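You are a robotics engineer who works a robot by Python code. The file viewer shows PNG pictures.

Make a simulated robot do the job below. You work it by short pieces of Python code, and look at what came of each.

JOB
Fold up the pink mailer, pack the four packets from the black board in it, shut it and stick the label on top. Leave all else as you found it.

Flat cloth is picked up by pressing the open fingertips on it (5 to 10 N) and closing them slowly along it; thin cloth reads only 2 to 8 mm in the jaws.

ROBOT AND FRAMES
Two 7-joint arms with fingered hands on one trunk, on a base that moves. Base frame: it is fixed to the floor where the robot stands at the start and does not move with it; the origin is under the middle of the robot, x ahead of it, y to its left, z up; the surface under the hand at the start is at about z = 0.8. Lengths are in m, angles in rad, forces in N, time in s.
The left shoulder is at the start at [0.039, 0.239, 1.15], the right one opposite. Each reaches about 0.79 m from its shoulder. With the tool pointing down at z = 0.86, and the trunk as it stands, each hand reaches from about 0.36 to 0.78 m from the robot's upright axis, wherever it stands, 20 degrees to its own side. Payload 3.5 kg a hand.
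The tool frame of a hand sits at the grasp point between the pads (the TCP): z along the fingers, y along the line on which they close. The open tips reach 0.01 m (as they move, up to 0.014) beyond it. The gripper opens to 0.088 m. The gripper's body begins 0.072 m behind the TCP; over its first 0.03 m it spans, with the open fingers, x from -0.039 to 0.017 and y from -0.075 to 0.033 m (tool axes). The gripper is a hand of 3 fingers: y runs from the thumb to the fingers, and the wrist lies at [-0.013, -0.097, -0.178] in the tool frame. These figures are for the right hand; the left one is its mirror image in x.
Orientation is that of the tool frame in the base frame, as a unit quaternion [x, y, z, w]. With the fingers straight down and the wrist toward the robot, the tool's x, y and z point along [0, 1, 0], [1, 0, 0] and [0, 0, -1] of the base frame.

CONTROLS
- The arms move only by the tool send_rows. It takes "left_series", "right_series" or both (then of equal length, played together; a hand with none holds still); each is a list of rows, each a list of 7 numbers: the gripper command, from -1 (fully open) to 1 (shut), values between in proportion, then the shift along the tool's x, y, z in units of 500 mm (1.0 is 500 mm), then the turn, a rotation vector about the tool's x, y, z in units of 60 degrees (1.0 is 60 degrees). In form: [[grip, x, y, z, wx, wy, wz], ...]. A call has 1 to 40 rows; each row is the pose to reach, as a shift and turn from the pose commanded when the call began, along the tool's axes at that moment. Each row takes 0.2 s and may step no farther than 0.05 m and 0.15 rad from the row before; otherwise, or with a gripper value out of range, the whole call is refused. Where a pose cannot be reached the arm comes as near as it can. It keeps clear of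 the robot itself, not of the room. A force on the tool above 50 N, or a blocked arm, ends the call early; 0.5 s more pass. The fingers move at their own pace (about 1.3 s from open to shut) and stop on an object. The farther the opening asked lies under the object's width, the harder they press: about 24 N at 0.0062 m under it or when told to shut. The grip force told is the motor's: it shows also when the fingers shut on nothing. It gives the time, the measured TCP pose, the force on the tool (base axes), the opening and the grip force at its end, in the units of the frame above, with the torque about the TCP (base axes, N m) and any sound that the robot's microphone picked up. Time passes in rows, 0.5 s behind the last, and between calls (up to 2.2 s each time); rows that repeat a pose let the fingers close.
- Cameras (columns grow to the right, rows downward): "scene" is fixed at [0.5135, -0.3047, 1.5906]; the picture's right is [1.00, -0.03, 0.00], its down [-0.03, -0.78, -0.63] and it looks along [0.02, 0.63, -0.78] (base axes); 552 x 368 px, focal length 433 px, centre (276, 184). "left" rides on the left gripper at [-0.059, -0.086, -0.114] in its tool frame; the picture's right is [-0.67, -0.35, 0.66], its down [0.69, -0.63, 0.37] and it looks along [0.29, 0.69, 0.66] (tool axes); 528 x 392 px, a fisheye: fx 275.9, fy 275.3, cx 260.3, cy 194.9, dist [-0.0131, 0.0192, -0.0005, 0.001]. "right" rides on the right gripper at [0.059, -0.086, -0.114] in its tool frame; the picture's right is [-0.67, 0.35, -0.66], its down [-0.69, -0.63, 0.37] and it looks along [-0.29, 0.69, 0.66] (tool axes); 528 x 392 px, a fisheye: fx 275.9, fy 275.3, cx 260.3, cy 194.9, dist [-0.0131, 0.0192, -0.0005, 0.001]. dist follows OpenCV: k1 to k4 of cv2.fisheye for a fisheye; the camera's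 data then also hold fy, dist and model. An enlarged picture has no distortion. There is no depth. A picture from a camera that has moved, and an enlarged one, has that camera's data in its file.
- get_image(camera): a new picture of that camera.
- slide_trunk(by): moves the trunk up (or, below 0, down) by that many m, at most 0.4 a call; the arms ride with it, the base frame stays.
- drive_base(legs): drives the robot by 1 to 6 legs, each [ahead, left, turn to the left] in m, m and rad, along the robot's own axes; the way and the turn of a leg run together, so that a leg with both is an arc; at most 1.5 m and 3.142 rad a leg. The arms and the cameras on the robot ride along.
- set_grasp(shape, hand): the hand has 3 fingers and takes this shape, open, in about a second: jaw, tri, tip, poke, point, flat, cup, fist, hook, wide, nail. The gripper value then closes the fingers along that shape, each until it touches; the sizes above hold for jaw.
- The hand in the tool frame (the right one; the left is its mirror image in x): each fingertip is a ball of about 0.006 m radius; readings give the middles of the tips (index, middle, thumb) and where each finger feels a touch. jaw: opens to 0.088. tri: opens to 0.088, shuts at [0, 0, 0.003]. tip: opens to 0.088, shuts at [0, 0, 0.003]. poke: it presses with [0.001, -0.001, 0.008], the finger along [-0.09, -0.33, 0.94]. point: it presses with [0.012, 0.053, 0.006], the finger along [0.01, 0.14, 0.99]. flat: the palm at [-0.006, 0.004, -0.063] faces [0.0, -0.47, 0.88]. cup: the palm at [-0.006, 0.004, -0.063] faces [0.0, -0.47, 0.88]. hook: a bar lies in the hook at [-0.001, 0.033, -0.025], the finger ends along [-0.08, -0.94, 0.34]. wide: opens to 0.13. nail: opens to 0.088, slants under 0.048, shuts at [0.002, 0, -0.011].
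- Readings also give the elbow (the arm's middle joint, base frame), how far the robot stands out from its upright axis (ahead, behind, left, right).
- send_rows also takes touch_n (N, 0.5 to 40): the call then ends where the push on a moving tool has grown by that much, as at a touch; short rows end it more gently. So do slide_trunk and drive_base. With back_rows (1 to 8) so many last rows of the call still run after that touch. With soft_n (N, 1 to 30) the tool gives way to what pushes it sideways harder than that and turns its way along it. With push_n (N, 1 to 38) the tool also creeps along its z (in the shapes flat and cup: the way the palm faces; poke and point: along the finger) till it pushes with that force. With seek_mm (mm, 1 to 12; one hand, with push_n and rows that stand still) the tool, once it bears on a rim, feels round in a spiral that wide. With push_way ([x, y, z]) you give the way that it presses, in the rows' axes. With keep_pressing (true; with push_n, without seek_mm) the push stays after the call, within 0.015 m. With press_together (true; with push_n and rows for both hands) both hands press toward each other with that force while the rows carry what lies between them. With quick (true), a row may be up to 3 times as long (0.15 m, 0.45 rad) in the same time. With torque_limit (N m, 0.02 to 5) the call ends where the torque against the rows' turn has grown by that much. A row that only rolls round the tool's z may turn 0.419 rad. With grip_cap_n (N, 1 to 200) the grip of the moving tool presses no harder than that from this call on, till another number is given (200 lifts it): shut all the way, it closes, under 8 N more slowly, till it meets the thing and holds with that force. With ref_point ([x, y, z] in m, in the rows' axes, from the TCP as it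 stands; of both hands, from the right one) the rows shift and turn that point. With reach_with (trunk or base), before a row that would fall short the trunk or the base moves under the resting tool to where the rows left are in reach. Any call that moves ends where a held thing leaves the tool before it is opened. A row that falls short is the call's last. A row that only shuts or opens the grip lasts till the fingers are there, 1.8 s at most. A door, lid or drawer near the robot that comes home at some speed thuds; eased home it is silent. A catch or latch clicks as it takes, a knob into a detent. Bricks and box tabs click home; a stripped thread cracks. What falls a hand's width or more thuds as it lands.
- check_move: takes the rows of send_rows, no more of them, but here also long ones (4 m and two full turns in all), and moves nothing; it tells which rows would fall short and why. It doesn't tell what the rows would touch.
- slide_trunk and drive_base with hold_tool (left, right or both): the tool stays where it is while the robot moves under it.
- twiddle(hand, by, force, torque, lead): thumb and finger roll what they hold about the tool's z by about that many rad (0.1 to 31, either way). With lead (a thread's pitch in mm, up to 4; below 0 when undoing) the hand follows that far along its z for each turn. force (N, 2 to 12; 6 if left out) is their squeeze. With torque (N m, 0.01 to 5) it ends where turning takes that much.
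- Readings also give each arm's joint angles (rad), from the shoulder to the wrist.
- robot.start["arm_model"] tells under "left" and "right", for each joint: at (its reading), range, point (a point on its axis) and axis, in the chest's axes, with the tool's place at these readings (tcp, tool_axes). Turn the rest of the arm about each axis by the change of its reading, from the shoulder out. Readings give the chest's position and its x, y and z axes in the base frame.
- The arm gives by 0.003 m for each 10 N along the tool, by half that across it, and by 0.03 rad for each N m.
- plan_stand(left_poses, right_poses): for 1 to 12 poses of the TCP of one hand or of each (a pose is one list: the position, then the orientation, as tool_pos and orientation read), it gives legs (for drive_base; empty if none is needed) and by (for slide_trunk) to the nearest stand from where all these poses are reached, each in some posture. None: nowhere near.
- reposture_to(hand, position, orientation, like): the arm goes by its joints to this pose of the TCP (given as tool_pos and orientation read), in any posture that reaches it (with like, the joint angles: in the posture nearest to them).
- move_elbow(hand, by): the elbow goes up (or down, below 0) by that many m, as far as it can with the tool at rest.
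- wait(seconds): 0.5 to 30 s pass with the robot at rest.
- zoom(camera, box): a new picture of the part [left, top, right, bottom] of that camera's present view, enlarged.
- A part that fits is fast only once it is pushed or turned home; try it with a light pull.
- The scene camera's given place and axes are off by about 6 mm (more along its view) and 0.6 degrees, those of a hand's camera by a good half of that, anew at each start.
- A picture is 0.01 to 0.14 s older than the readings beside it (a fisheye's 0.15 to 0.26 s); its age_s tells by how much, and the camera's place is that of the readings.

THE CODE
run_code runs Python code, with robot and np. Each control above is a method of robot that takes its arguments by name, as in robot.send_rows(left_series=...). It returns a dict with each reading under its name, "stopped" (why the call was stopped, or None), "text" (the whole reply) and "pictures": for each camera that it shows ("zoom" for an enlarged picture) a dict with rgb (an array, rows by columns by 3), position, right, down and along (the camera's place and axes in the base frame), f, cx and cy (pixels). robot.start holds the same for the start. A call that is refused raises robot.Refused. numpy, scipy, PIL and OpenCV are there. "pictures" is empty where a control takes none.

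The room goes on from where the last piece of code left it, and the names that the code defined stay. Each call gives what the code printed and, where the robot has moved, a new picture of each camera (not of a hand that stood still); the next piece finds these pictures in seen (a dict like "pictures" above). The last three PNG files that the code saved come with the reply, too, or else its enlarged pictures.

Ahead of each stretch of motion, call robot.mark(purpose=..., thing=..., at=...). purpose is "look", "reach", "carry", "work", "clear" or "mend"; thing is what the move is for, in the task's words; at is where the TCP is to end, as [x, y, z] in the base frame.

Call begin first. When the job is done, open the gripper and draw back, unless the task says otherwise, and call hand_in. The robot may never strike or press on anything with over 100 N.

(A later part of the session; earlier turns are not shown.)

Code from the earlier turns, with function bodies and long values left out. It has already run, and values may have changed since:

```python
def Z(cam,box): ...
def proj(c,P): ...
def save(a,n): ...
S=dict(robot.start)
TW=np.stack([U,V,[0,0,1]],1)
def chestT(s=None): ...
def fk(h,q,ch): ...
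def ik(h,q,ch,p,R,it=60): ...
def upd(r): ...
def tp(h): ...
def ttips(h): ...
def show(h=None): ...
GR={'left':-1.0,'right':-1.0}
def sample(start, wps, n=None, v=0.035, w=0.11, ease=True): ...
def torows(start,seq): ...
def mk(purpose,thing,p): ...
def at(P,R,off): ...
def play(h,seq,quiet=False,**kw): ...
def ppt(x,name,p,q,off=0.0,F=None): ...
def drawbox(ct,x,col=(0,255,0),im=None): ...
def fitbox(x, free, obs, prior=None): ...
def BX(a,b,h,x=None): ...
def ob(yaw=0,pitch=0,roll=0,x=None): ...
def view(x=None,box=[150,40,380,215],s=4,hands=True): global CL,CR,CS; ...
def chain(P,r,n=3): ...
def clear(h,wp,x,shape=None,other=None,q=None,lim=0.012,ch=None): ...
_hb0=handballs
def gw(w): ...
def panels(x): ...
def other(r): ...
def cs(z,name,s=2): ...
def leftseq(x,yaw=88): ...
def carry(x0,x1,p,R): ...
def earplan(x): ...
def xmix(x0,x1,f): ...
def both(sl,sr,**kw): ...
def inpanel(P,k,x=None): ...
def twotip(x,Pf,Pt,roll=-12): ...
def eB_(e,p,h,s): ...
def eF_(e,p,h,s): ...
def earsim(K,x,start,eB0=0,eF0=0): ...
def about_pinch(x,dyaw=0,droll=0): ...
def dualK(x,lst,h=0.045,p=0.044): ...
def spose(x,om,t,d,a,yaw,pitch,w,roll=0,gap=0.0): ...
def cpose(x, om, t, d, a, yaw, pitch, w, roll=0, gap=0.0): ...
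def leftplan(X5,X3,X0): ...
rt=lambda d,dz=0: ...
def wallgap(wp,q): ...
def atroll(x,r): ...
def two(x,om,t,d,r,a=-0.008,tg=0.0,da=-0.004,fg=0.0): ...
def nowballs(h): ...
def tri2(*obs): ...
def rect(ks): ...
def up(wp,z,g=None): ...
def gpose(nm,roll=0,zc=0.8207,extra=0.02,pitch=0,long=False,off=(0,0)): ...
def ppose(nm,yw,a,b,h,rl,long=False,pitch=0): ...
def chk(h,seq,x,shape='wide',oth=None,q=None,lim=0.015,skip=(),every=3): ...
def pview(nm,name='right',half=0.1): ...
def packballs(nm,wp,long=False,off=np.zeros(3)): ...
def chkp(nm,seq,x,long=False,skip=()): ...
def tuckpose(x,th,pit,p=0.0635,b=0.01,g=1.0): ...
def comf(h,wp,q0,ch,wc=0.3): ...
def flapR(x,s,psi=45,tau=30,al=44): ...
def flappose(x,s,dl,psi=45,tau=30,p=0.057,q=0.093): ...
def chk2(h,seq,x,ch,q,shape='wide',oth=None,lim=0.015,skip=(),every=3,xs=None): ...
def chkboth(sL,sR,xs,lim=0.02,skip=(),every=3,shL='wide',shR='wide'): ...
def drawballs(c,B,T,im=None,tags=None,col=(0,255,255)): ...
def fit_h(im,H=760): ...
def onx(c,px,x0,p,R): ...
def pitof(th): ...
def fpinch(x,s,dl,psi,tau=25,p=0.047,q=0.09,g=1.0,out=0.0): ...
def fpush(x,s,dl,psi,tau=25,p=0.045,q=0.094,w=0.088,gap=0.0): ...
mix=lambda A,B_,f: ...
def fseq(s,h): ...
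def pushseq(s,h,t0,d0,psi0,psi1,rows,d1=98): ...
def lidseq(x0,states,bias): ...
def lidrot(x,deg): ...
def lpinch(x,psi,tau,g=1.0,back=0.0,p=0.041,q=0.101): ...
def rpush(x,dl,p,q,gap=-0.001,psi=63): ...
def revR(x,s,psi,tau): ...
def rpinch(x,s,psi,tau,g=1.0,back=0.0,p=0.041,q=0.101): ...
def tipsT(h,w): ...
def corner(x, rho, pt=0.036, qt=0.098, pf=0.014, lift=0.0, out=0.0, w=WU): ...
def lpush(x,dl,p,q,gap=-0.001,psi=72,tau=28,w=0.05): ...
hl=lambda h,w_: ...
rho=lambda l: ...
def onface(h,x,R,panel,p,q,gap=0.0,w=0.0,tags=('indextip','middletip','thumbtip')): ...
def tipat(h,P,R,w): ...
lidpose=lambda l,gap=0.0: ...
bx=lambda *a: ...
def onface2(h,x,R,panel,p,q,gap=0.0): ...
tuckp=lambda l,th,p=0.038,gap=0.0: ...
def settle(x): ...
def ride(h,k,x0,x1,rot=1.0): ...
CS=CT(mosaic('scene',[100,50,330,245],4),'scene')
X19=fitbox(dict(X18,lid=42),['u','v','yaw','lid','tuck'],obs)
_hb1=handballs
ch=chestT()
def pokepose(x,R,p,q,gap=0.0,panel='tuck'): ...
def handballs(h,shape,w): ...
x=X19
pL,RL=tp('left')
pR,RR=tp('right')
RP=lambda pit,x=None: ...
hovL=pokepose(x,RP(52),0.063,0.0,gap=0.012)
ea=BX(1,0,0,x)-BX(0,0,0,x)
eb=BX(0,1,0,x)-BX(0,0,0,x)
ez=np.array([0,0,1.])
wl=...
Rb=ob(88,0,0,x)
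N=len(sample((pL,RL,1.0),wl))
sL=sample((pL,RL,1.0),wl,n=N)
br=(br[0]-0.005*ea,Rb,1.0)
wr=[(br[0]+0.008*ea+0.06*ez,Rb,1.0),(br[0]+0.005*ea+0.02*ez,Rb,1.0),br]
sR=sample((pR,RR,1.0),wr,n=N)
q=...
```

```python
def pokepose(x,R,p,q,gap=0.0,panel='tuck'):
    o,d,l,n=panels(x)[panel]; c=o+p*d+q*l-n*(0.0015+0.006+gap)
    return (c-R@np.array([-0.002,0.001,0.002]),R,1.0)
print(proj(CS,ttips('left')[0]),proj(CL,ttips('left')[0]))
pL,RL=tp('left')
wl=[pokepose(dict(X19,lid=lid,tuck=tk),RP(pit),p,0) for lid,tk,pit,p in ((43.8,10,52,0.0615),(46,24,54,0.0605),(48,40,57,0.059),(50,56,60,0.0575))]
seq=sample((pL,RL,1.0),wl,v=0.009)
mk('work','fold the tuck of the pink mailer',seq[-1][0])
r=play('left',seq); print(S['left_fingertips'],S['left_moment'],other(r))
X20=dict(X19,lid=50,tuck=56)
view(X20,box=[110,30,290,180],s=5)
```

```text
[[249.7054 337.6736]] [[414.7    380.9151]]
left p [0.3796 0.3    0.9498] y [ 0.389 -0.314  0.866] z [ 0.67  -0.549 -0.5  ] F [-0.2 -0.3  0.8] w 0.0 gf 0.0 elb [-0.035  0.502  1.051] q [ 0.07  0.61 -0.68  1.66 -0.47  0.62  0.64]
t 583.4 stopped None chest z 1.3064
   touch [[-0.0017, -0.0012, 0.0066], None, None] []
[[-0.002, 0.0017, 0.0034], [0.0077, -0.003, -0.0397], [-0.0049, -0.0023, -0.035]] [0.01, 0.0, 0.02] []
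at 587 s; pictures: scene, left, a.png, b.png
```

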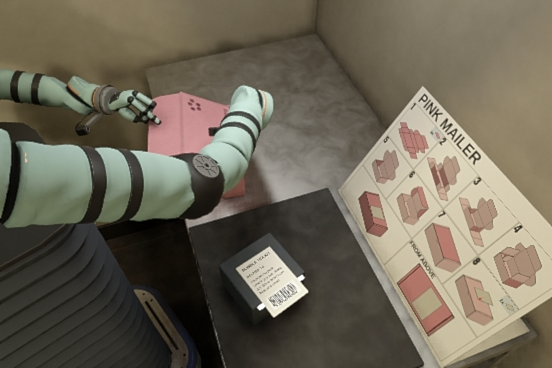

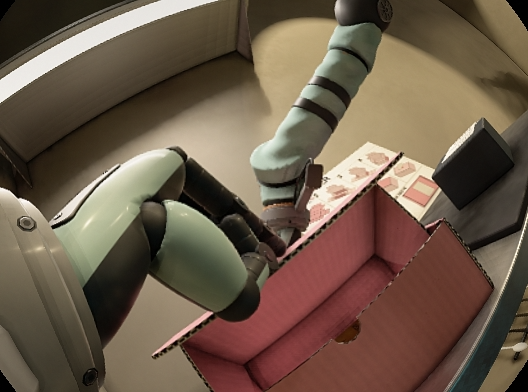

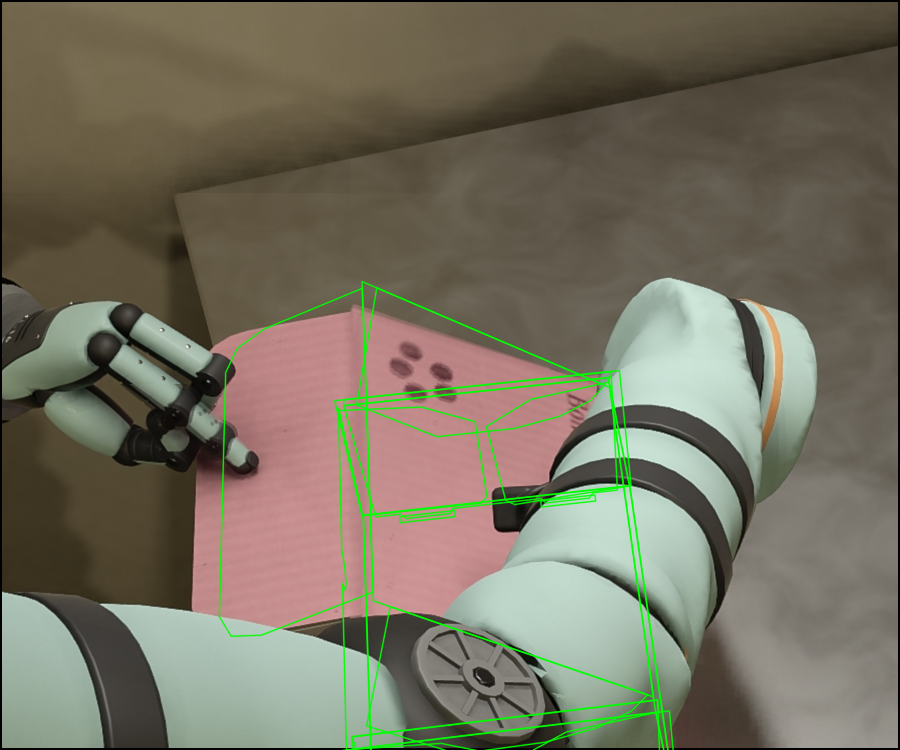

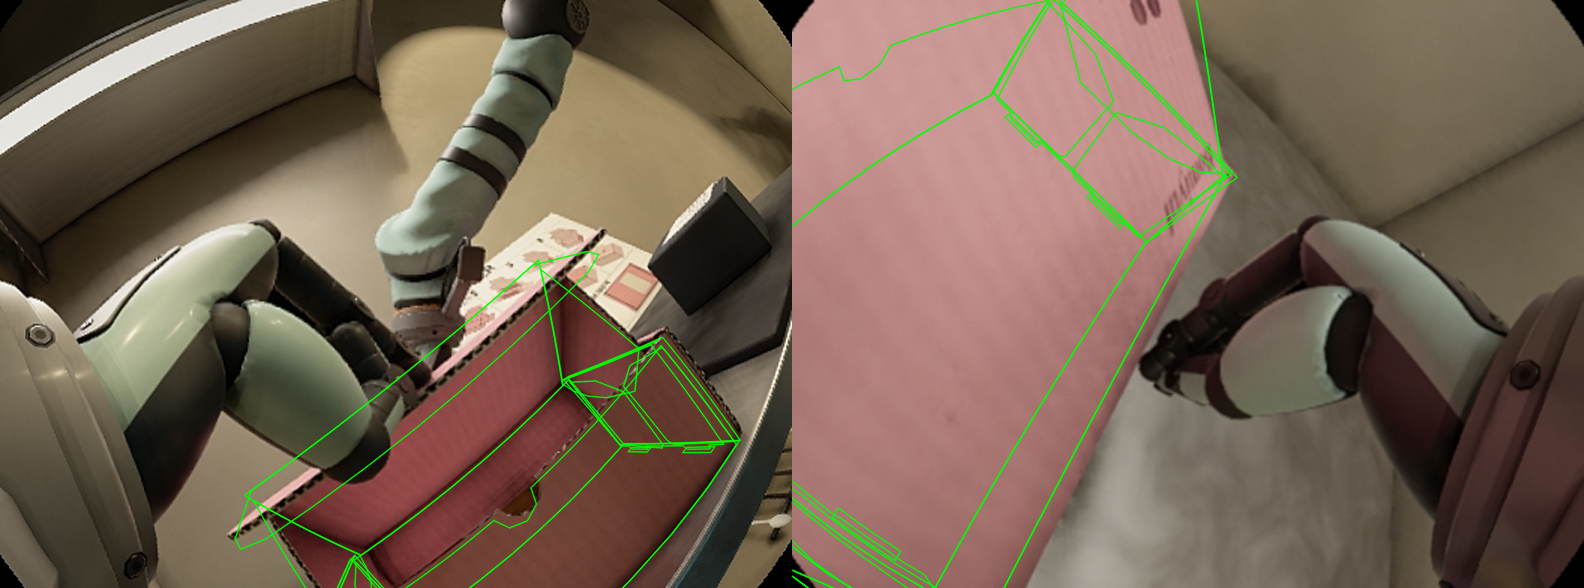

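```python
zl=cs(Z('left',[330,120,528,330]),'left',2); zl2=cs(Z('left',[130,250,380,392]),'left',1.5)
obs=[(CS,352,305,'lid',0.1345,0.103,-0.0015),(CL,668,329,'oR',0.080,-0.072,-0.0015),(CL,742,437,'F',0,-0.112,-0.0015),(CL,534,512,'F',0.0653,0,-0.0015),(CL,604,231,'tuck',0.0656,-0.092,0),(CL,230,535,'tuck',0.0656,0.092,0),(CL,563,276,'lid',0.130,-0.101,0.002),(CR,437,171,'lid',0,0.103,-0.0015)]
X20=fitbox(dict(X19,lid=57,tuck=40),['u','v','z','yaw','lid','tuck','B'],obs,prior={'z':(0.8029,0.002),'B':(92,1.5)})
save(drawbox(CS,X20),'a.png'); save(np.hstack([drawbox(CL,X20),drawbox(CR,X20)]),'b.png'); save(drawbox(zl,X20),'c.png')
print(inpanel(ttips('left'),'tuck',X20),inpanel(ttips('right'),'B',X20))
```

```text
{'u': 0.4788, 'v': 0.2739, 'z': 0.803, 'yaw': -9.9, 'F': 90.5, 'pitch': 0, 'roll': 0, 'B': 91.8, 'lid': 58.3, 'eBR': 90, 'eFR': 90, 'oR': 90, 'tR': 180, 'tuck': 34.3, 't1R': 76, 'oL': 90, 'eBL': 90, 'eFL': 90, 'tL': 180, 't1L': 78, 'dL': 89, 'dR': 89} res mm [1.  1.1 0.8 1.4 0.5 0.9 1.9 5. ]
[[ 0.0504  0.005  -0.006 ]
 [ 0.0787  0.033  -0.0256]
 [ 0.0812  0.0198 -0.0241]] [[ 0.0596  0.0005 -0.0138]
 [ 0.058   0.0069 -0.0296]
 [ 0.0601  0.0028 -0.0212]]
at 589 s; pictures: a.png, b.png, c.png
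```

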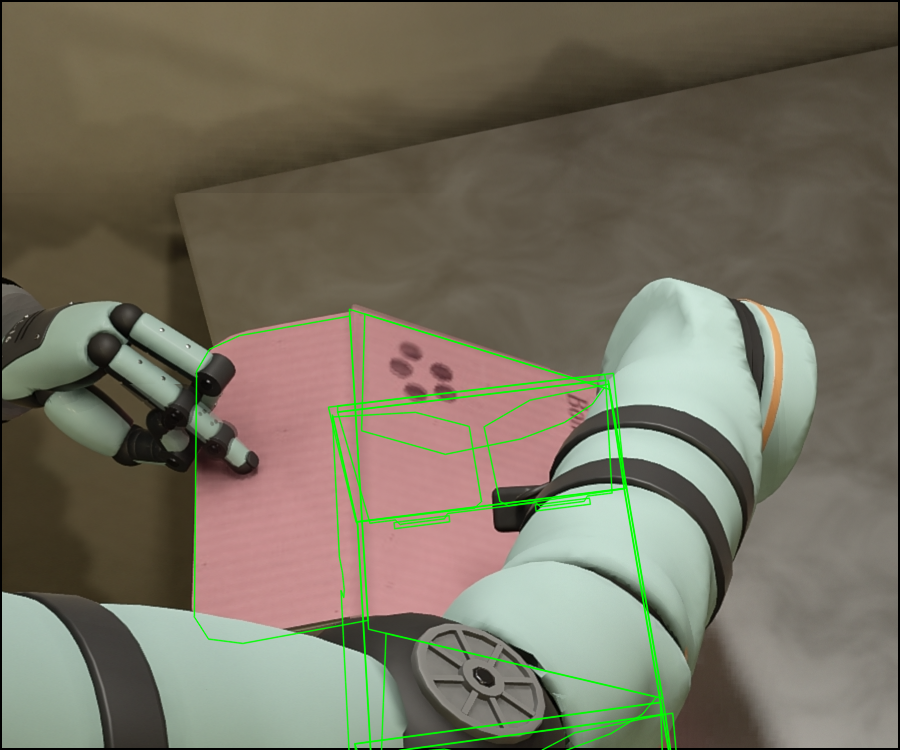

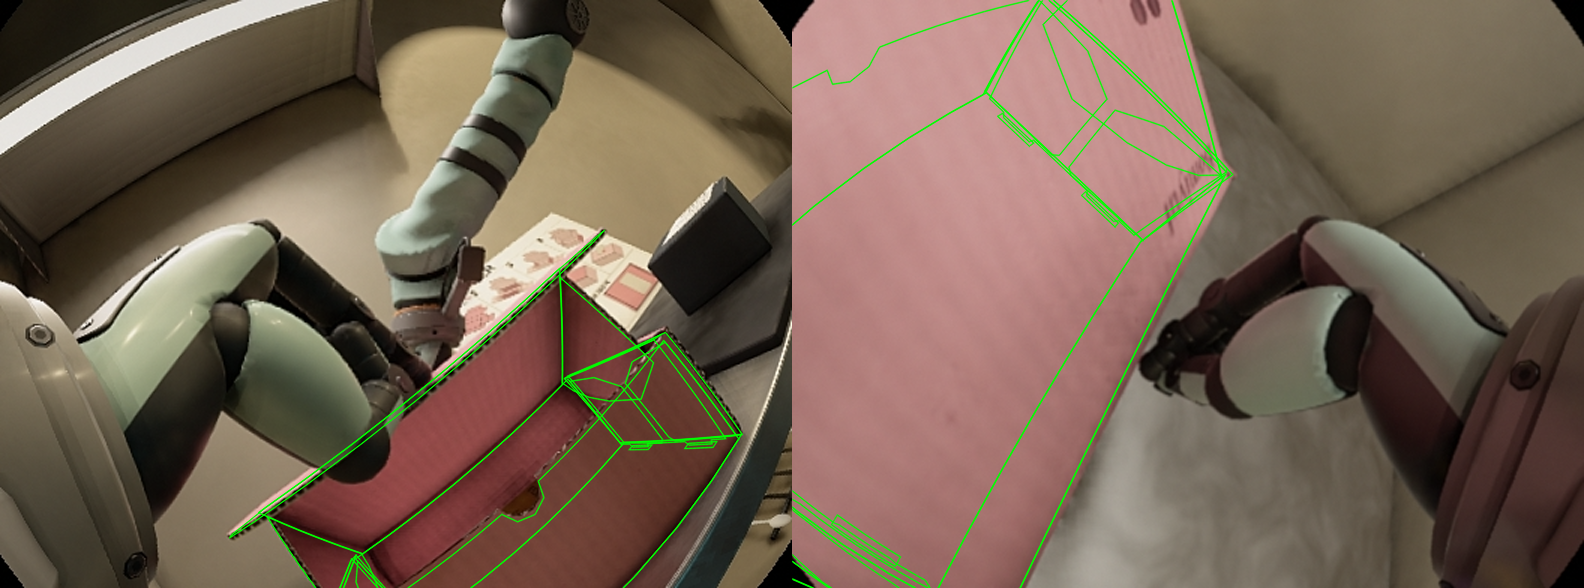

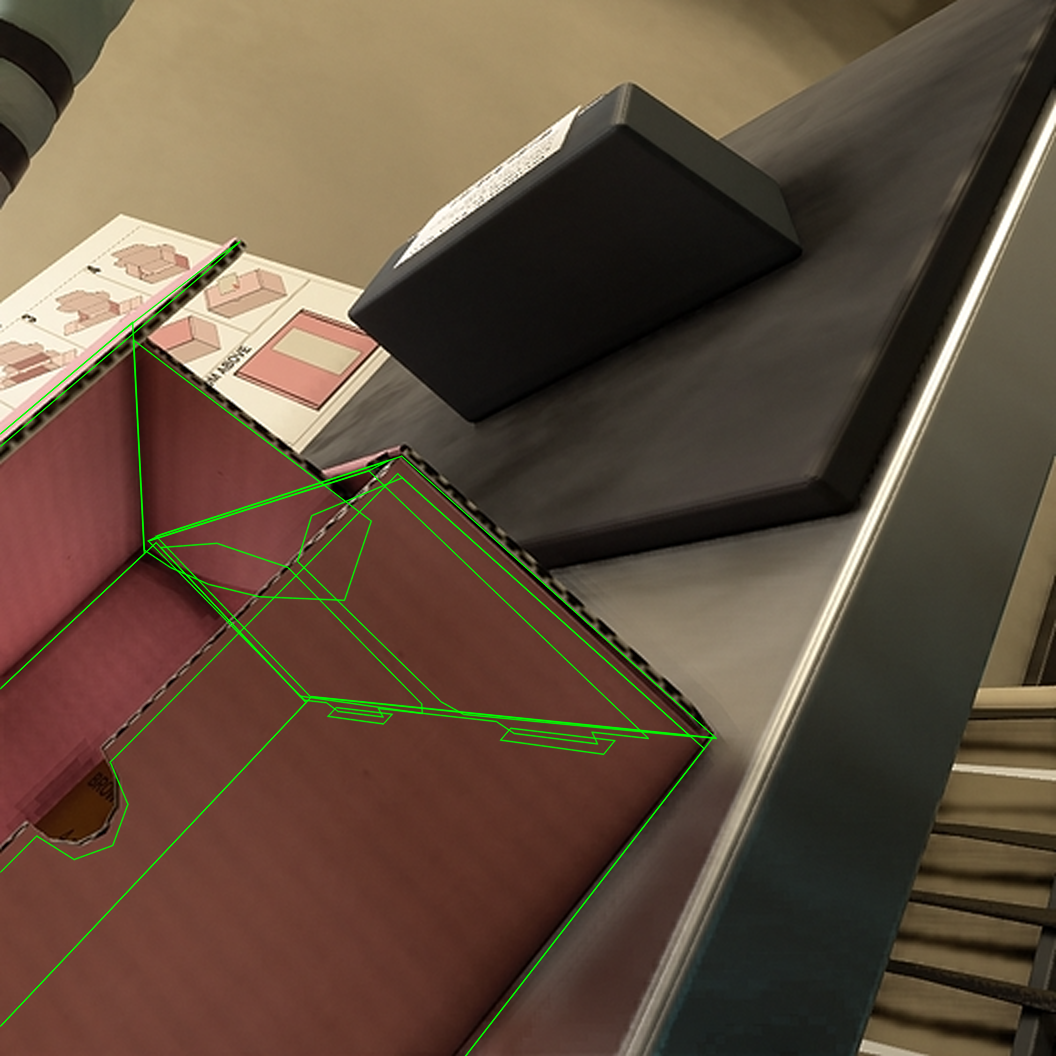

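```python
pL,RL=tp('left')
def RP2(yaw,pit): return ob(yaw,pit,0,X19)
Q=0.004
wl=[pokepose(dict(X20,lid=lid,tuck=tk),RP2(yw,pit),p,Q,gap=-0.0015) for lid,tk,yw,pit,p in ((58.3,48,-27,64,0.0495),(57.5,63,-25,68,0.0485),(55.5,78,-23,72,0.0475),(53,91,-22,76,0.047))]
seq=sample((pL,RL,1.0),wl,v=0.006)
chk('left',seq[-1:],dict(X20,lid=53,tuck=91),'poke',lim=0.014)
print(len(seq),[np.round(w[0],3) for w in wl])
mk('work','fold the tuck of the pink mailer',seq[-1][0])
r=play('left',seq); print(S['left_fingertips'],S['left_moment'],other(r)); show('right')
X21=dict(X20,lid=53,tuck=91)
view(X21,box=[110,50,290,200],s=5)
```

```text
0 0.0 [ 0.1  0.3 -0.6  1.2 -0.5  1.1  0.2] [0.   0.42 1.02] [(-3, 'indextip', 'tuck'), (5, 'index', 'tuck'), (10, 'thumb', 'tuck')]
9 [array([0.382, 0.298, 0.938]), array([0.388, 0.297, 0.928]), array([0.397, 0.295, 0.923]), array([0.406, 0.293, 0.922])]
left p [0.4053 0.2929 0.9207] y [ 0.207 -0.136  0.969] z [ 0.817 -0.521 -0.247] F [-1.8  0.6  0.4] w 0.0 gf 0.1 elb [0.001 0.426 1.022] q [ 0.08  0.32 -0.57  1.24 -0.49  1.1   0.22]
t 591.9 stopped None chest z 1.3064
   touch [[-0.001, -0.0029, 0.0068], None, [0.0009, -0.0414, -0.0394]] []
[[-0.0018, -0.0004, 0.0026], [0.0077, -0.003, -0.0397], [-0.0049, -0.0023, -0.035]] [-0.06, 0.08, 0.03] []
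right p [0.565  0.2609 0.8655] y [0.224 0.974 0.   ] z [ 0.  0. -1.] F [ 0.8  0.4 -0.6] w 0.0 gf 10.0 elb [ 0.4   -0.062  1.137] q [ 0.9   0.34 -1.04  0.95  1.46 -0.8  -0.23]
t 591.9 stopped None chest z 1.3064
at 596 s; pictures: scene, left, a.png, b.png
```

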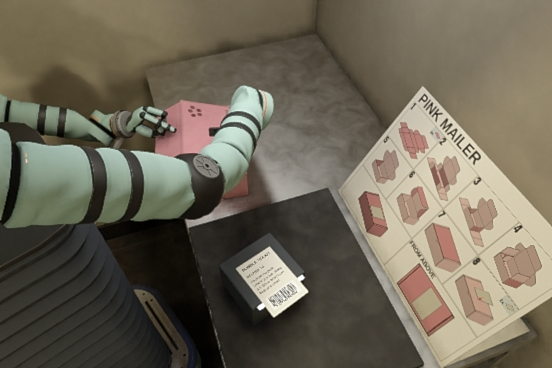

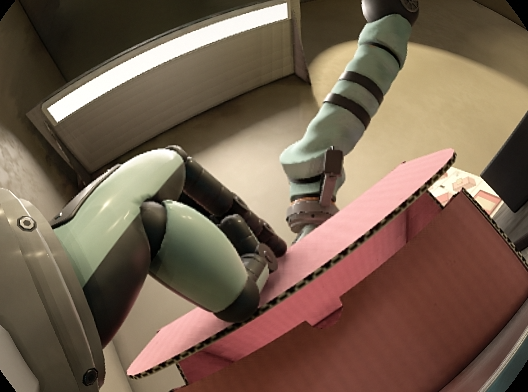

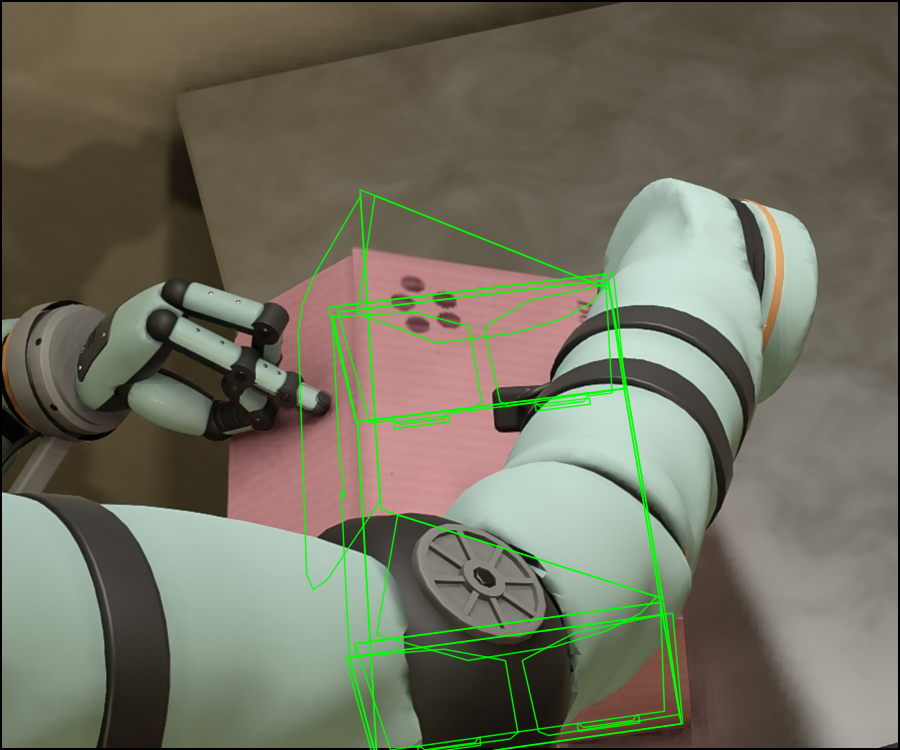

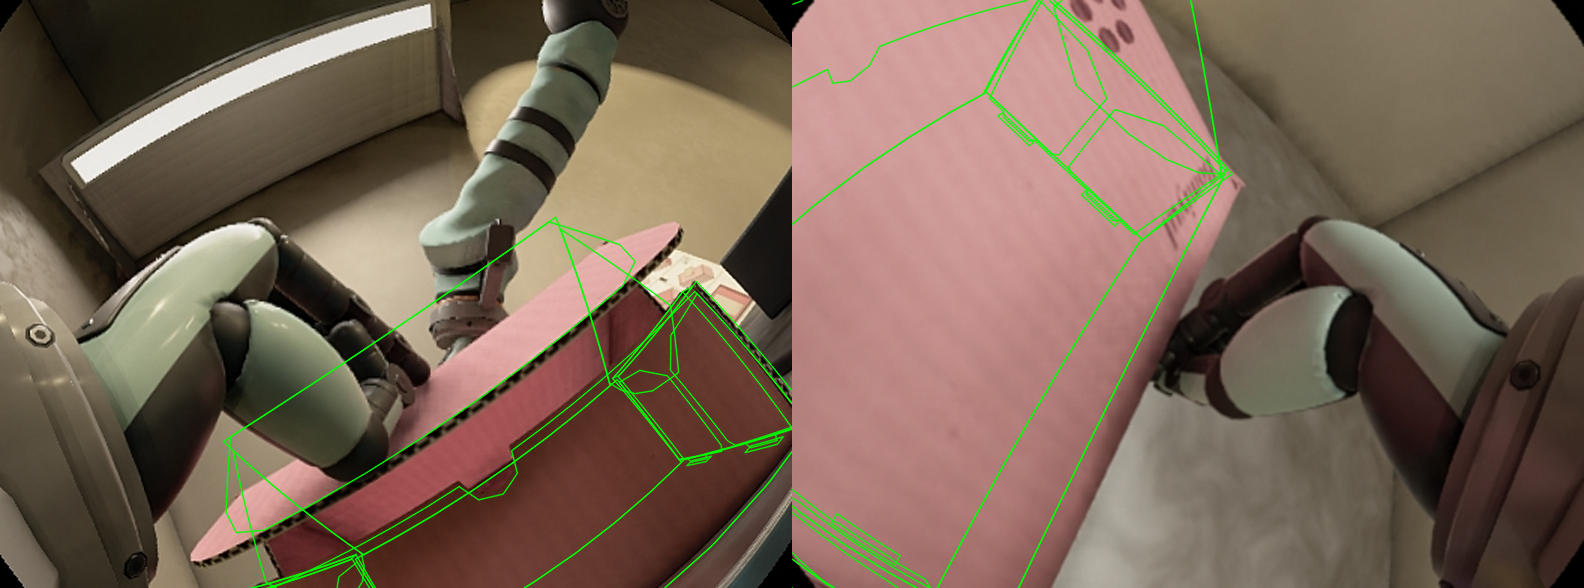

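```python
obs=[(CS,354,247,'lid',0.1345,0.103,-0.0015),(CL,696,283,'oR',0.080,-0.072,-0.0015),(CL,492,482,'F',0.067,0,-0.0015),(CL,683,228,'tuck',0.0656,-0.092,0),(CL,191,560,'tuck',0.0656,0.092,0),(CL,605,240,'lid',0.1345,-0.103,-0.0015),(CR,451,184,'oL',0.080,0.0705,-0.0015),(CS,683,617,'oR',0.080,0.0705,-0.0015),(CS,690,727,'oR',0.0,0.0705,-0.0015)]
X21=fitbox(dict(X20,lid=73,tuck=45),['u','v','z','yaw','lid','tuck','B'],obs,prior={'z':(0.8029,0.002),'B':(92,1.5)})
save(drawbox(CS,X21),'a.png'); save(np.hstack([drawbox(CL,X21),drawbox(CR,X21)]),'b.png')
print(inpanel(ttips('left'),'tuck',X21),inpanel(ttips('right'),'B',X21))
pL,RL=tp('left')
print(inpanel([pL+RL@np.array(t) for t in S['left_touch'] if t is not None],'tuck',X21))
```

```text
{'u': 0.4844, 'v': 0.2714, 'z': 0.8032, 'yaw': -11.0, 'F': 90.5, 'pitch': 0, 'roll': 0, 'B': 91.9, 'lid': 69.2, 'eBR': 90, 'eFR': 90, 'oR': 90, 'tR': 180, 'tuck': 46.8, 't1R': 76, 'oL': 90, 'eBL': 90, 'eFL': 90, 'tL': 180, 't1L': 78, 'dL': 89, 'dR': 89} res mm [0.9 2.  3.9 1.1 1.  1.4 0.3 0.5 1.2]
[[ 0.0199  0.0035 -0.0054]
 [ 0.0473  0.0276 -0.0289]
 [ 0.0478  0.0141 -0.0286]] [[ 0.0597  0.0032 -0.0082]
 [ 0.058   0.0099 -0.0239]
 [ 0.0601  0.0057 -0.0156]]
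[[ 0.0184  0.0029 -0.0007]
 [ 0.0745  0.0247 -0.0011]]
at 596 s; pictures: a.png, b.png
```

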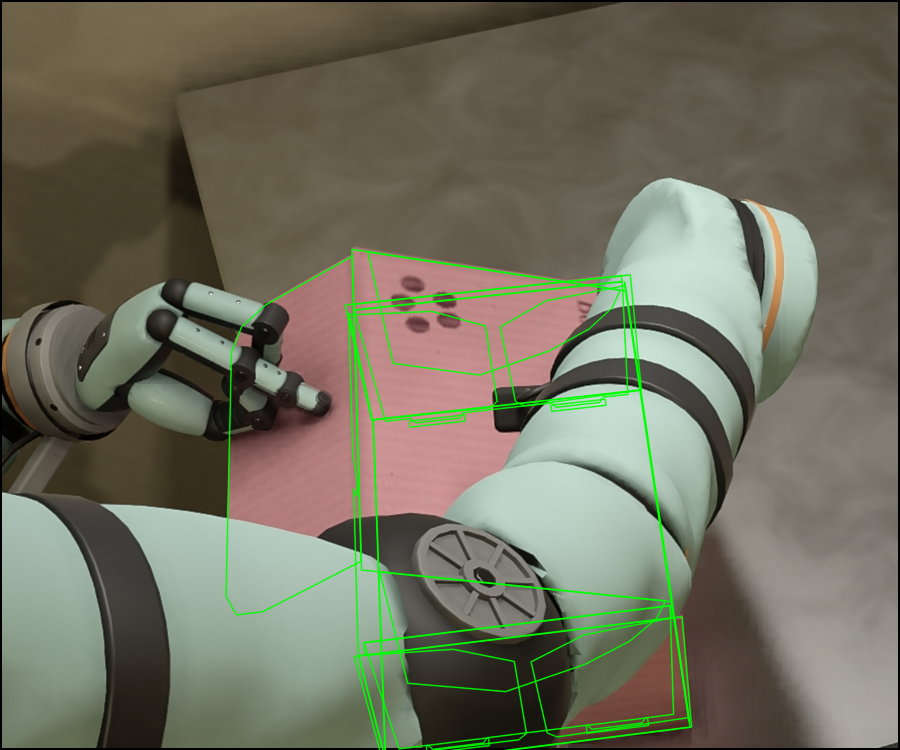

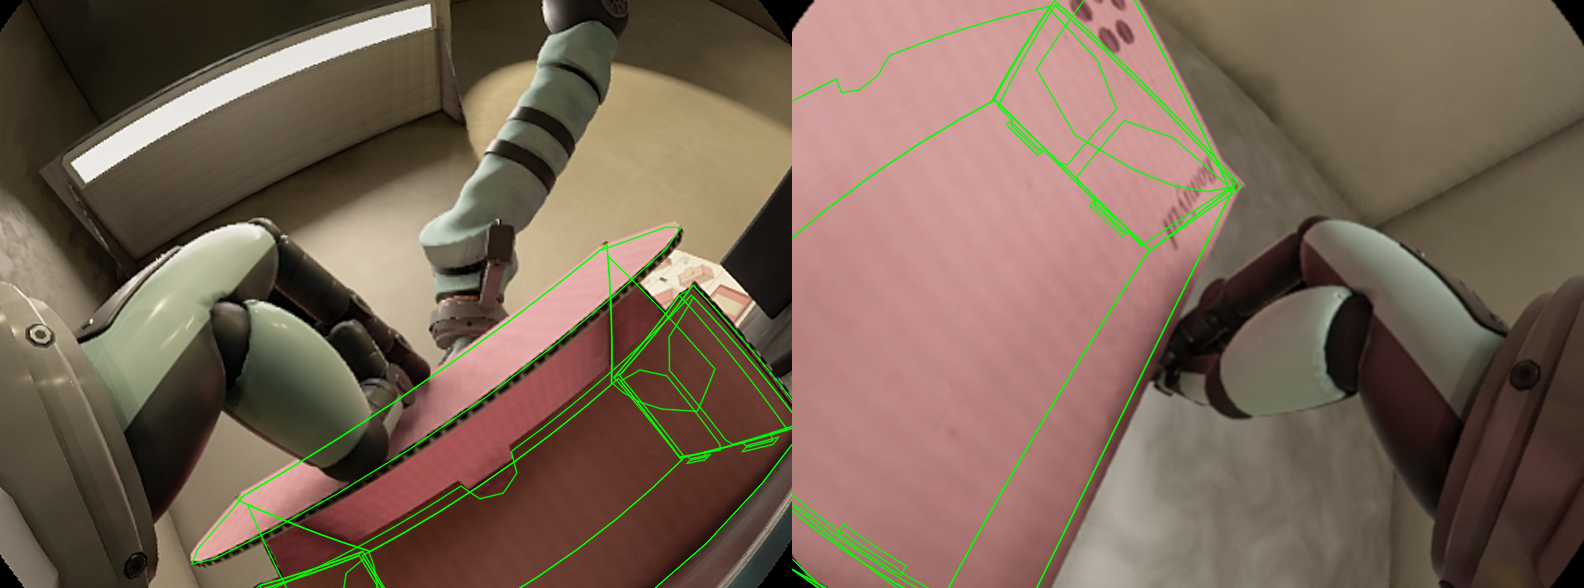

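```python
Fs=[];Ms=[];FR=[]
for i in range(4):
    r=upd(robot.wait(seconds=0.8)); Fs.append(r['left_mean force']); Ms.append(r['left_moment']); FR.append(r['right_mean force'])
Fm=TW.T@np.mean(Fs,0); Mm=TW.T@np.mean(Ms,0); print(np.round(Fs,2),np.round(Ms,2),Fm,Mm,TW.T@np.mean(FR,0),S['left_touch'],[l for l in r['text'].split('\n') if 'touch' in l])
pL,RL=tp('left')
for k in('lid','tuck'):
    o,d,l,n=panels(X21)[k]; print(k,(Mm+np.cross(pL-o,Fm))@l)
```

```text
[[-0.4  -0.14  1.12]
 [-0.93 -0.52  1.29]
 [-0.48  0.34  1.46]
 [-0.82 -0.26  1.11]] [[-0.01  0.08  0.  ]
 [ 0.01  0.08  0.01]
 [-0.01  0.09 -0.03]
 [ 0.01  0.09 -0.01]] [-0.6702  0.0641  1.245 ] [ 0.0261  0.0809 -0.0075] [ 0.9212 -0.0112 -0.0175] [None, None, [0.0011, -0.0426, -0.0386]] ['left_touch: [-, -, [0.0011, -0.0426, -0.0386]]', 'right_touch: [[0.012, 0.0069, -0.0119], -, -]']
lid 0.24090561313253014
tuck 0.11167794731646676
at 602 s; pictures: scene
```

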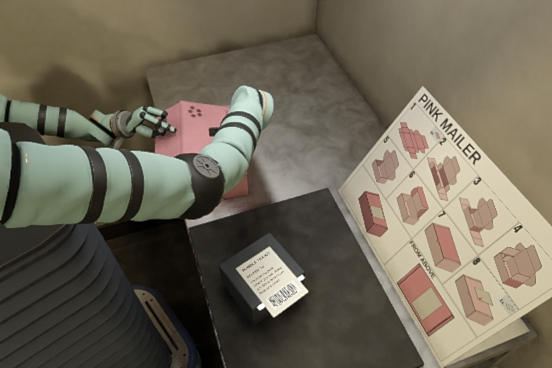

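```python
x=X21; ea=BX(1,0,0,x)-BX(0,0,0,x); eb=BX(0,1,0,x)-BX(0,0,0,x)
def abh(P,x):
    c=np.array(P)-BX(0,0,0,x); e1=BX(1,0,0,x)-BX(0,0,0,x); e2=BX(0,1,0,x)-BX(0,0,0,x); return np.round(np.stack([c@e1,c@e2,c[...,2]],-1),4)
WT=0.088
def thumbpose(x,yaw,pit,dep=None,p=0.0715,b=0.0,gap=0.0,w=WT,tt=None):
    # thumb ball against the tuck's edge (contact normal 'dep' deg below horizontal) or on its face at p
    R=ob(yaw,pit,0,x); o,d,l,n=panels(x)['tuck']; P=o+p*d+b*l-n*0.0015
    e1=BX(1,0,0,x)-BX(0,0,0,x)
    nn=n if dep is None else e1*np.cos(np.radians(dep))-ez*np.sin(np.radians(dep))
    c=P-nn*(0.0058+gap)
    return (c-R@(tipsT('left',w)[2] if tt is None else tt),R,gw(w))
ch=chestT(); ot=nowballs('right')
for yaw in (-8,-20):
  q=np.array(S['left_joint angles'])
  # walk the posture from the present pose
  for f in np.linspace(0,1,12): 
      w0=thumbpose(dict(x,lid=46,tuck=24),yaw,0,55); q,e=ik('left',q,ch,tp('left')[0]*(1-f)+f*w0[0],mix(tp('left')[1],w0[1],f))
      if f in(0,1) or abs(q[5])<0.3: print('   ',round(f,2),np.round(q,1),round(e,3))
  for lid,tk,pit,dep,p in ((46,24,0,55,0.0715),(48,45,5,55,0.0715),(49,70,10,55,0.0715),(50,90,17,None,0.068),(50,110,23,None,0.065),(58,109,23,None,0.065)):
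    xx=dict(x,lid=lid,tuck=tk); wp=thumbpose(xx,yaw,pit,dep,p)
    q,e,o=clear('left',wp,xx,'wide',ot,q,0.02,ch)
    print(yaw,lid,tk,abh(ppt(xx,'tuck',0.0715,0),xx),np.round(wp[0],3),round(e,3),np.round(q,1),np.round(fk('left',q,ch)[2][3],2),[c for c in o if c[1:]!=('thumbtip','tuck')][:4])
```

```text
0.0 [ 0.1  0.3 -0.6  1.2 -0.5  1.1  0.2] 0.0
    0.36 [ 0.1  0.6 -0.8  1.8 -0.3  0.1  0.9] 0.0
    0.45 [ 0.3  0.7 -0.9  1.9 -0.2 -0.2  1. ] 0.0
    1.0 [ 1.   0.7 -1.3  2.   1.  -1.2  1.2] 0.0
-8 46 24 [-0.1005  0.      0.1898] [0.43  0.275 0.999] 0.0 [ 1.   0.7 -1.3  2.   1.  -1.2  1.2] [0.18 0.55 1.21] [(9, 'thumb', 'tuck')]
-8 48 45 [-0.1069  0.      0.158 ] [0.423 0.276 0.972] 0.0 [ 0.9  0.7 -1.3  2.   0.8 -1.1  1.2] [0.16 0.56 1.18] [(9, 'thumb', 'tuck'), (11, 'indextip', 'lid'), (13, 'middletip', 'lid'), (17, 'indextip', 'tuck')]
-8 49 70 [-0.0985 -0.      0.1256] [0.43  0.275 0.943] 0.0 [ 0.8  0.7 -1.3  1.9  0.6 -1.   1.2] [0.14 0.55 1.15] [(-1, 'indextip', 'lid'), (0, 'middletip', 'lid'), (6, 'index', 'lid'), (8, 'middle', 'lid')]
-8 50 90 [-0.0827  0.      0.1042] [0.445 0.272 0.929] 0.0 [ 0.7  0.7 -1.2  1.9  0.3 -0.8  1.2] [0.13 0.54 1.13] [(3, 'indextip', 'lid'), (4, 'middletip', 'lid'), (6, 'thumb', 'tuck'), (9, 'index', 'lid')]
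-8 50 110 [-0.0608  0.      0.0925] [0.463 0.269 0.924] 0.0 [ 0.6  0.6 -1.2  1.8  0.2 -0.7  1.2] [0.12 0.53 1.11] [(4, 'thumb', 'tuck'), (13, 'indextip', 'lid'), (14, 'middletip', 'lid'), (14, 'palm', 'lid')]
-8 58 109 [-0.0629  0.      0.0747] [0.46  0.27  0.905] 0.0 [ 0.6  0.6 -1.2  1.7  0.1 -0.7  1.2] [0.11 0.52 1.1 ] [(3, 'thumb', 'tuck'), (5, 'indextip', 'lid'), (6, 'middletip', 'lid'), (6, 'thumbtip', 'F')]
    0.0 [ 0.1  0.3 -0.6  1.2 -0.5  1.1  0.2] 0.0
    0.36 [ 0.2  0.6 -0.8  1.8 -0.4  0.1  0.9] 0.0
    0.45 [ 0.3  0.7 -1.   1.9 -0.3 -0.1  1. ] 0.0
    1.0 [ 1.3  0.8 -1.6  2.   1.  -0.8  1.1] 0.0
-20 46 24 [-0.1005  0.      0.1898] [0.426 0.265 0.999] 0.0 [ 1.3  0.8 -1.6  2.   1.  -0.8  1.1] [0.21 0.55 1.29] [(9, 'thumb', 'tuck')]
-20 48 45 [-0.1069  0.      0.158 ] [0.419 0.267 0.972] 0.0 [ 1.2  0.8 -1.6  2.   0.8 -0.8  1.2] [0.19 0.56 1.25] [(8, 'indextip', 'lid'), (9, 'thumb', 'tuck'), (11, 'indextip', 'tuck'), (11, 'middletip', 'lid')]
-20 49 70 [-0.0985 -0.      0.1256] [0.426 0.266 0.943] 0.0 [ 1.   0.8 -1.5  1.9  0.5 -0.7  1.2] [0.18 0.56 1.21] [(-5, 'indextip', 'lid'), (-2, 'middletip', 'lid'), (3, 'index', 'lid'), (6, 'middle', 'lid')]
-20 50 90 [-0.0827  0.      0.1042] [0.441 0.263 0.929] 0.0 [ 0.9  0.8 -1.5  1.8  0.3 -0.6  1.2] [0.16 0.56 1.18] [(-1, 'indextip', 'lid'), (2, 'middletip', 'lid'), (6, 'index', 'lid'), (6, 'thumb', 'tuck')]
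-20 50 110 [-0.0608  0.      0.0925] [0.459 0.26  0.924] 0.0 [ 0.8  0.7 -1.4  1.7  0.1 -0.5  1.2] [0.15 0.55 1.15] [(4, 'thumb', 'tuck'), (9, 'indextip', 'lid'), (12, 'middletip', 'lid'), (14, 'palm', 'lid')]
-20 58 109 [-0.0629  0.      0.0747] [0.456 0.261 0.905] 0.0 [ 0.8  0.7 -1.4  1.7  0.1 -0.4  1.2] [0.14 0.54 1.14] [(2, 'indextip', 'lid'), (2, 'thumb', 'tuck'), (5, 'middletip', 'lid'), (6, 'thumbtip', 'F')]
at 602 s; pictures: none, as the robot has not moved
```

```python
pL,RL=tp('left'); it=np.array([-0.002,0.001,0.002])
print(abh(pL+RL@it,x))
W_=lambda a,b,h,yaw,pit:(at(BX(a,b,h,x),ob(yaw,pit,0,x),it),ob(yaw,pit,0,x),1.0)
wl=[W_(-0.081,0.003,0.130,-20,62),W_(-0.084,0.003,0.155,-17,46),W_(-0.082,0.002,0.19,-13,28),W_(-0.074,-0.002,0.218,-8,8)]
seq=sample((pL,RL,1.0),wl,w=0.115)
print(len(seq)); chk('left',seq,dict(x,lid=46,tuck=24),'poke',nowballs('right'),lim=0.02,skip=('tuck','lid'))
t=robot.check_move(left_series=torows(tp('left'),seq))['text']; print(t)
print(clear('left',(seq[-1][0],seq[-1][1],-1),dict(x,lid=46,tuck=24),'wide',nowballs('right'),np.array([1,.7,-1.3,2,1,-1.2,1.2]),0.02)[2])
```

```text
[-0.0791  0.0036  0.1186]
12
0 0.0 [ 0.1  0.3 -0.6  1.3 -0.5  1.   0.3] [-0.01  0.43  1.02] []
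3 0.0 [ 0.1  0.6 -0.7  1.7 -0.4  0.3  0.7] [-0.03  0.48  1.04] []
6 0.0 [ 0.4  0.8 -1.   2.1 -0.  -0.4  1.1] [0.03 0.56 1.11] []
9 0.0 [ 0.7  0.9 -1.1  2.2  0.6 -1.   1.2] [0.11 0.58 1.17] []
11 0.0 [ 0.9  0.8 -1.2  2.2  0.9 -1.2  1.2] [0.14 0.58 1.19] []
every row is in reach
left fingertips at the last pose, as now bent (base frame): [[0.304, 0.396, 1.021], [0.294, 0.406, 1.062], [0.295, 0.394, 1.058]]
[]
at 605 s; pictures: scene
```

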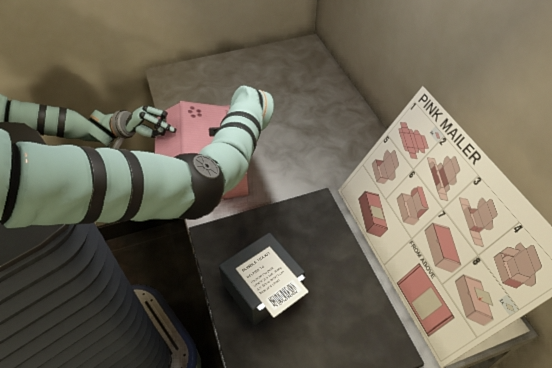

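```python
mk('mend','regrip the tuck of the pink mailer',seq[-1][0])
r=play('left',seq); print(other(r))
view(dict(x,lid=46,tuck=24),box=[110,30,290,180],s=5)
```

```text
left p [0.4118 0.2855 1.0228] y [ 0.933 -0.329  0.144] z [ 0.134 -0.051 -0.99 ] F [ 0.4 -1.3 -0.2] w 0.0 gf 0.1 elb [0.141 0.578 1.192] q [ 0.88  0.84 -1.15  2.17  0.86 -1.23  1.24]
t 607.9 stopped None chest z 1.3071
   touch None []
[]
at 612 s; pictures: scene, left, a.png, b.png
```

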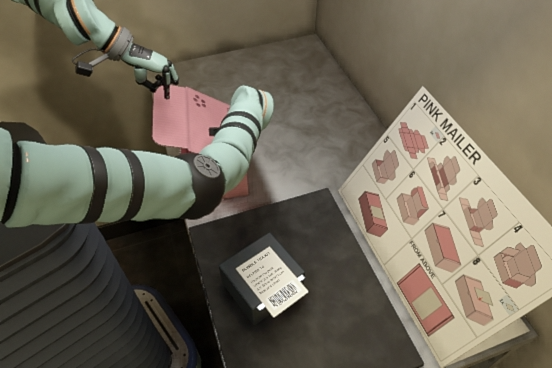

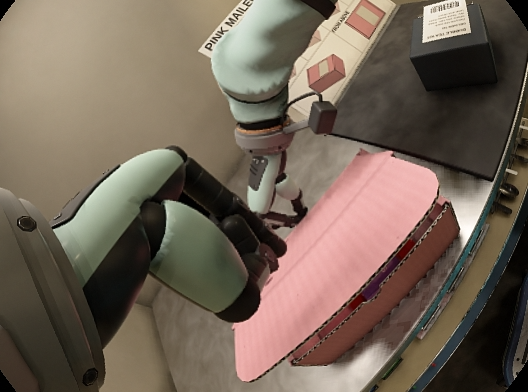

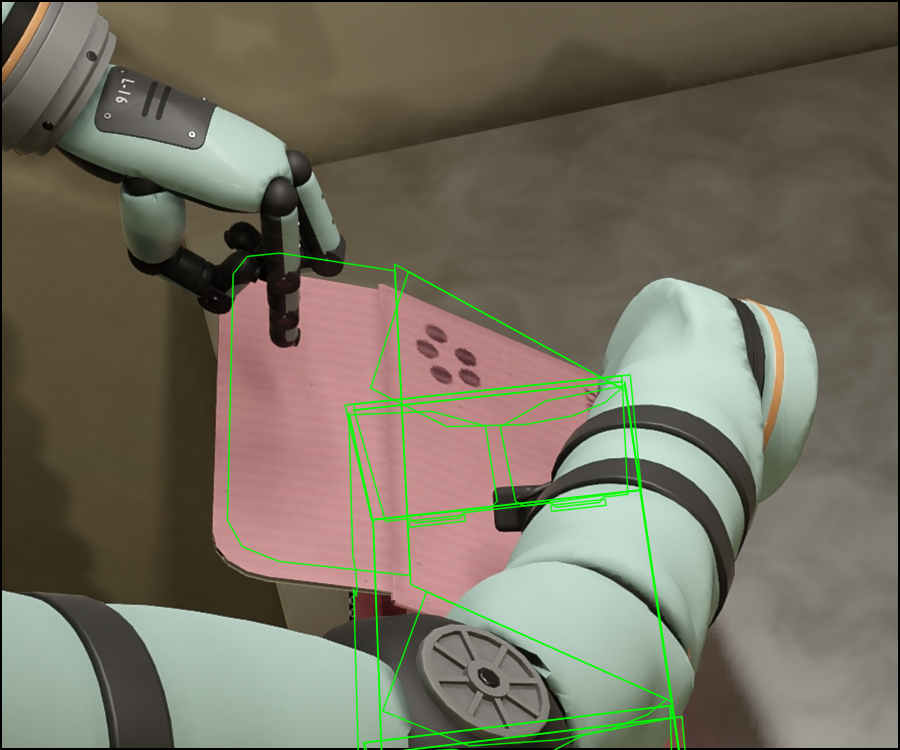

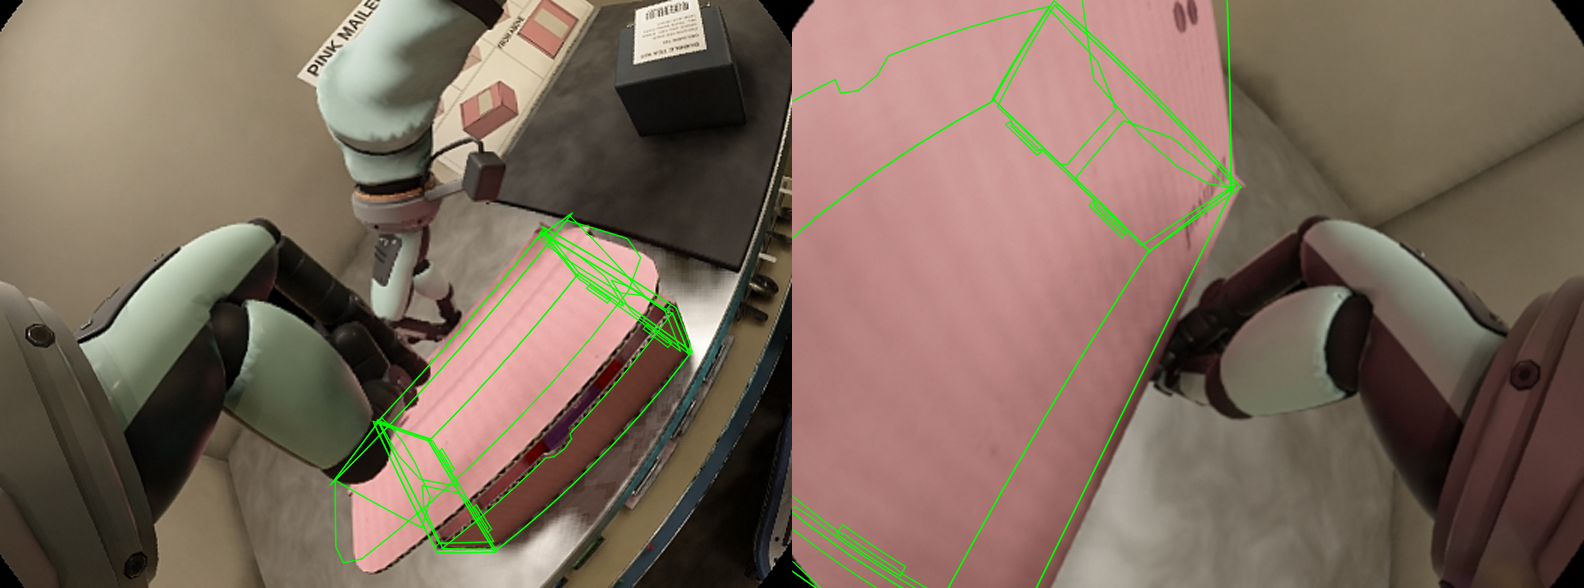

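```python
mk('reach','the tuck of the pink mailer',tp('left')[0])
r=upd(robot.set_grasp(shape='wide',hand='left')); GR['left']=-1.0
obs=[(CS,380,284,'lid',0.1345,0.103,-0.0015),(CS,393,599,'lid',0.1345,-0.103,-0.0015),(CS,213,530,'tuck',0.0715,-0.078,-0.0015),(CL,587,226,'lid',0.1345,-0.103,-0.0015),(CL,674,303,'oR',0.080,-0.072,-0.0015),(CL,690,350,'F',0,-0.112,-0.0015),(CL,438,542,'oL',0.080,-0.072,-0.0015),(CL,492,548,'F',0,0.112,-0.0015),(CL,562,450,'F',0.067,0,-0.0015),(CL,376,572,'tuck',0.0715,0.078,-0.0015),(CR,451,184,'oL',0.080,0.0705,-0.0015)]
X22=fitbox(dict(X21,lid=52,tuck=24),['u','v','z','yaw','lid','tuck','B'],obs,prior={'z':(0.8029,0.002),'B':(92,1.5)})
view(X22,box=[110,30,290,180],s=5); print(S['left_fingertips'])
```

```text
{'u': 0.487, 'v': 0.2709, 'z': 0.804, 'yaw': -11.0, 'F': 90.5, 'pitch': 0, 'roll': 0, 'B': 93.8, 'lid': 49.8, 'eBR': 90, 'eFR': 90, 'oR': 90, 'tR': 180, 'tuck': 15.5, 't1R': 76, 'oL': 90, 'eBL': 90, 'eFL': 90, 'tL': 180, 't1L': 78, 'dL': 89, 'dR': 89} res mm [1.6 1.1 0.5 0.9 0.7 1.2 8.1 2.4 2.3 0.5 2.9]
[[-0.005, 0.0679, -0.0107], [0.0082, 0.0689, -0.0108], [0.001, -0.0658, -0.008]]
at 617 s; pictures: scene, left, a.png, b.png
```

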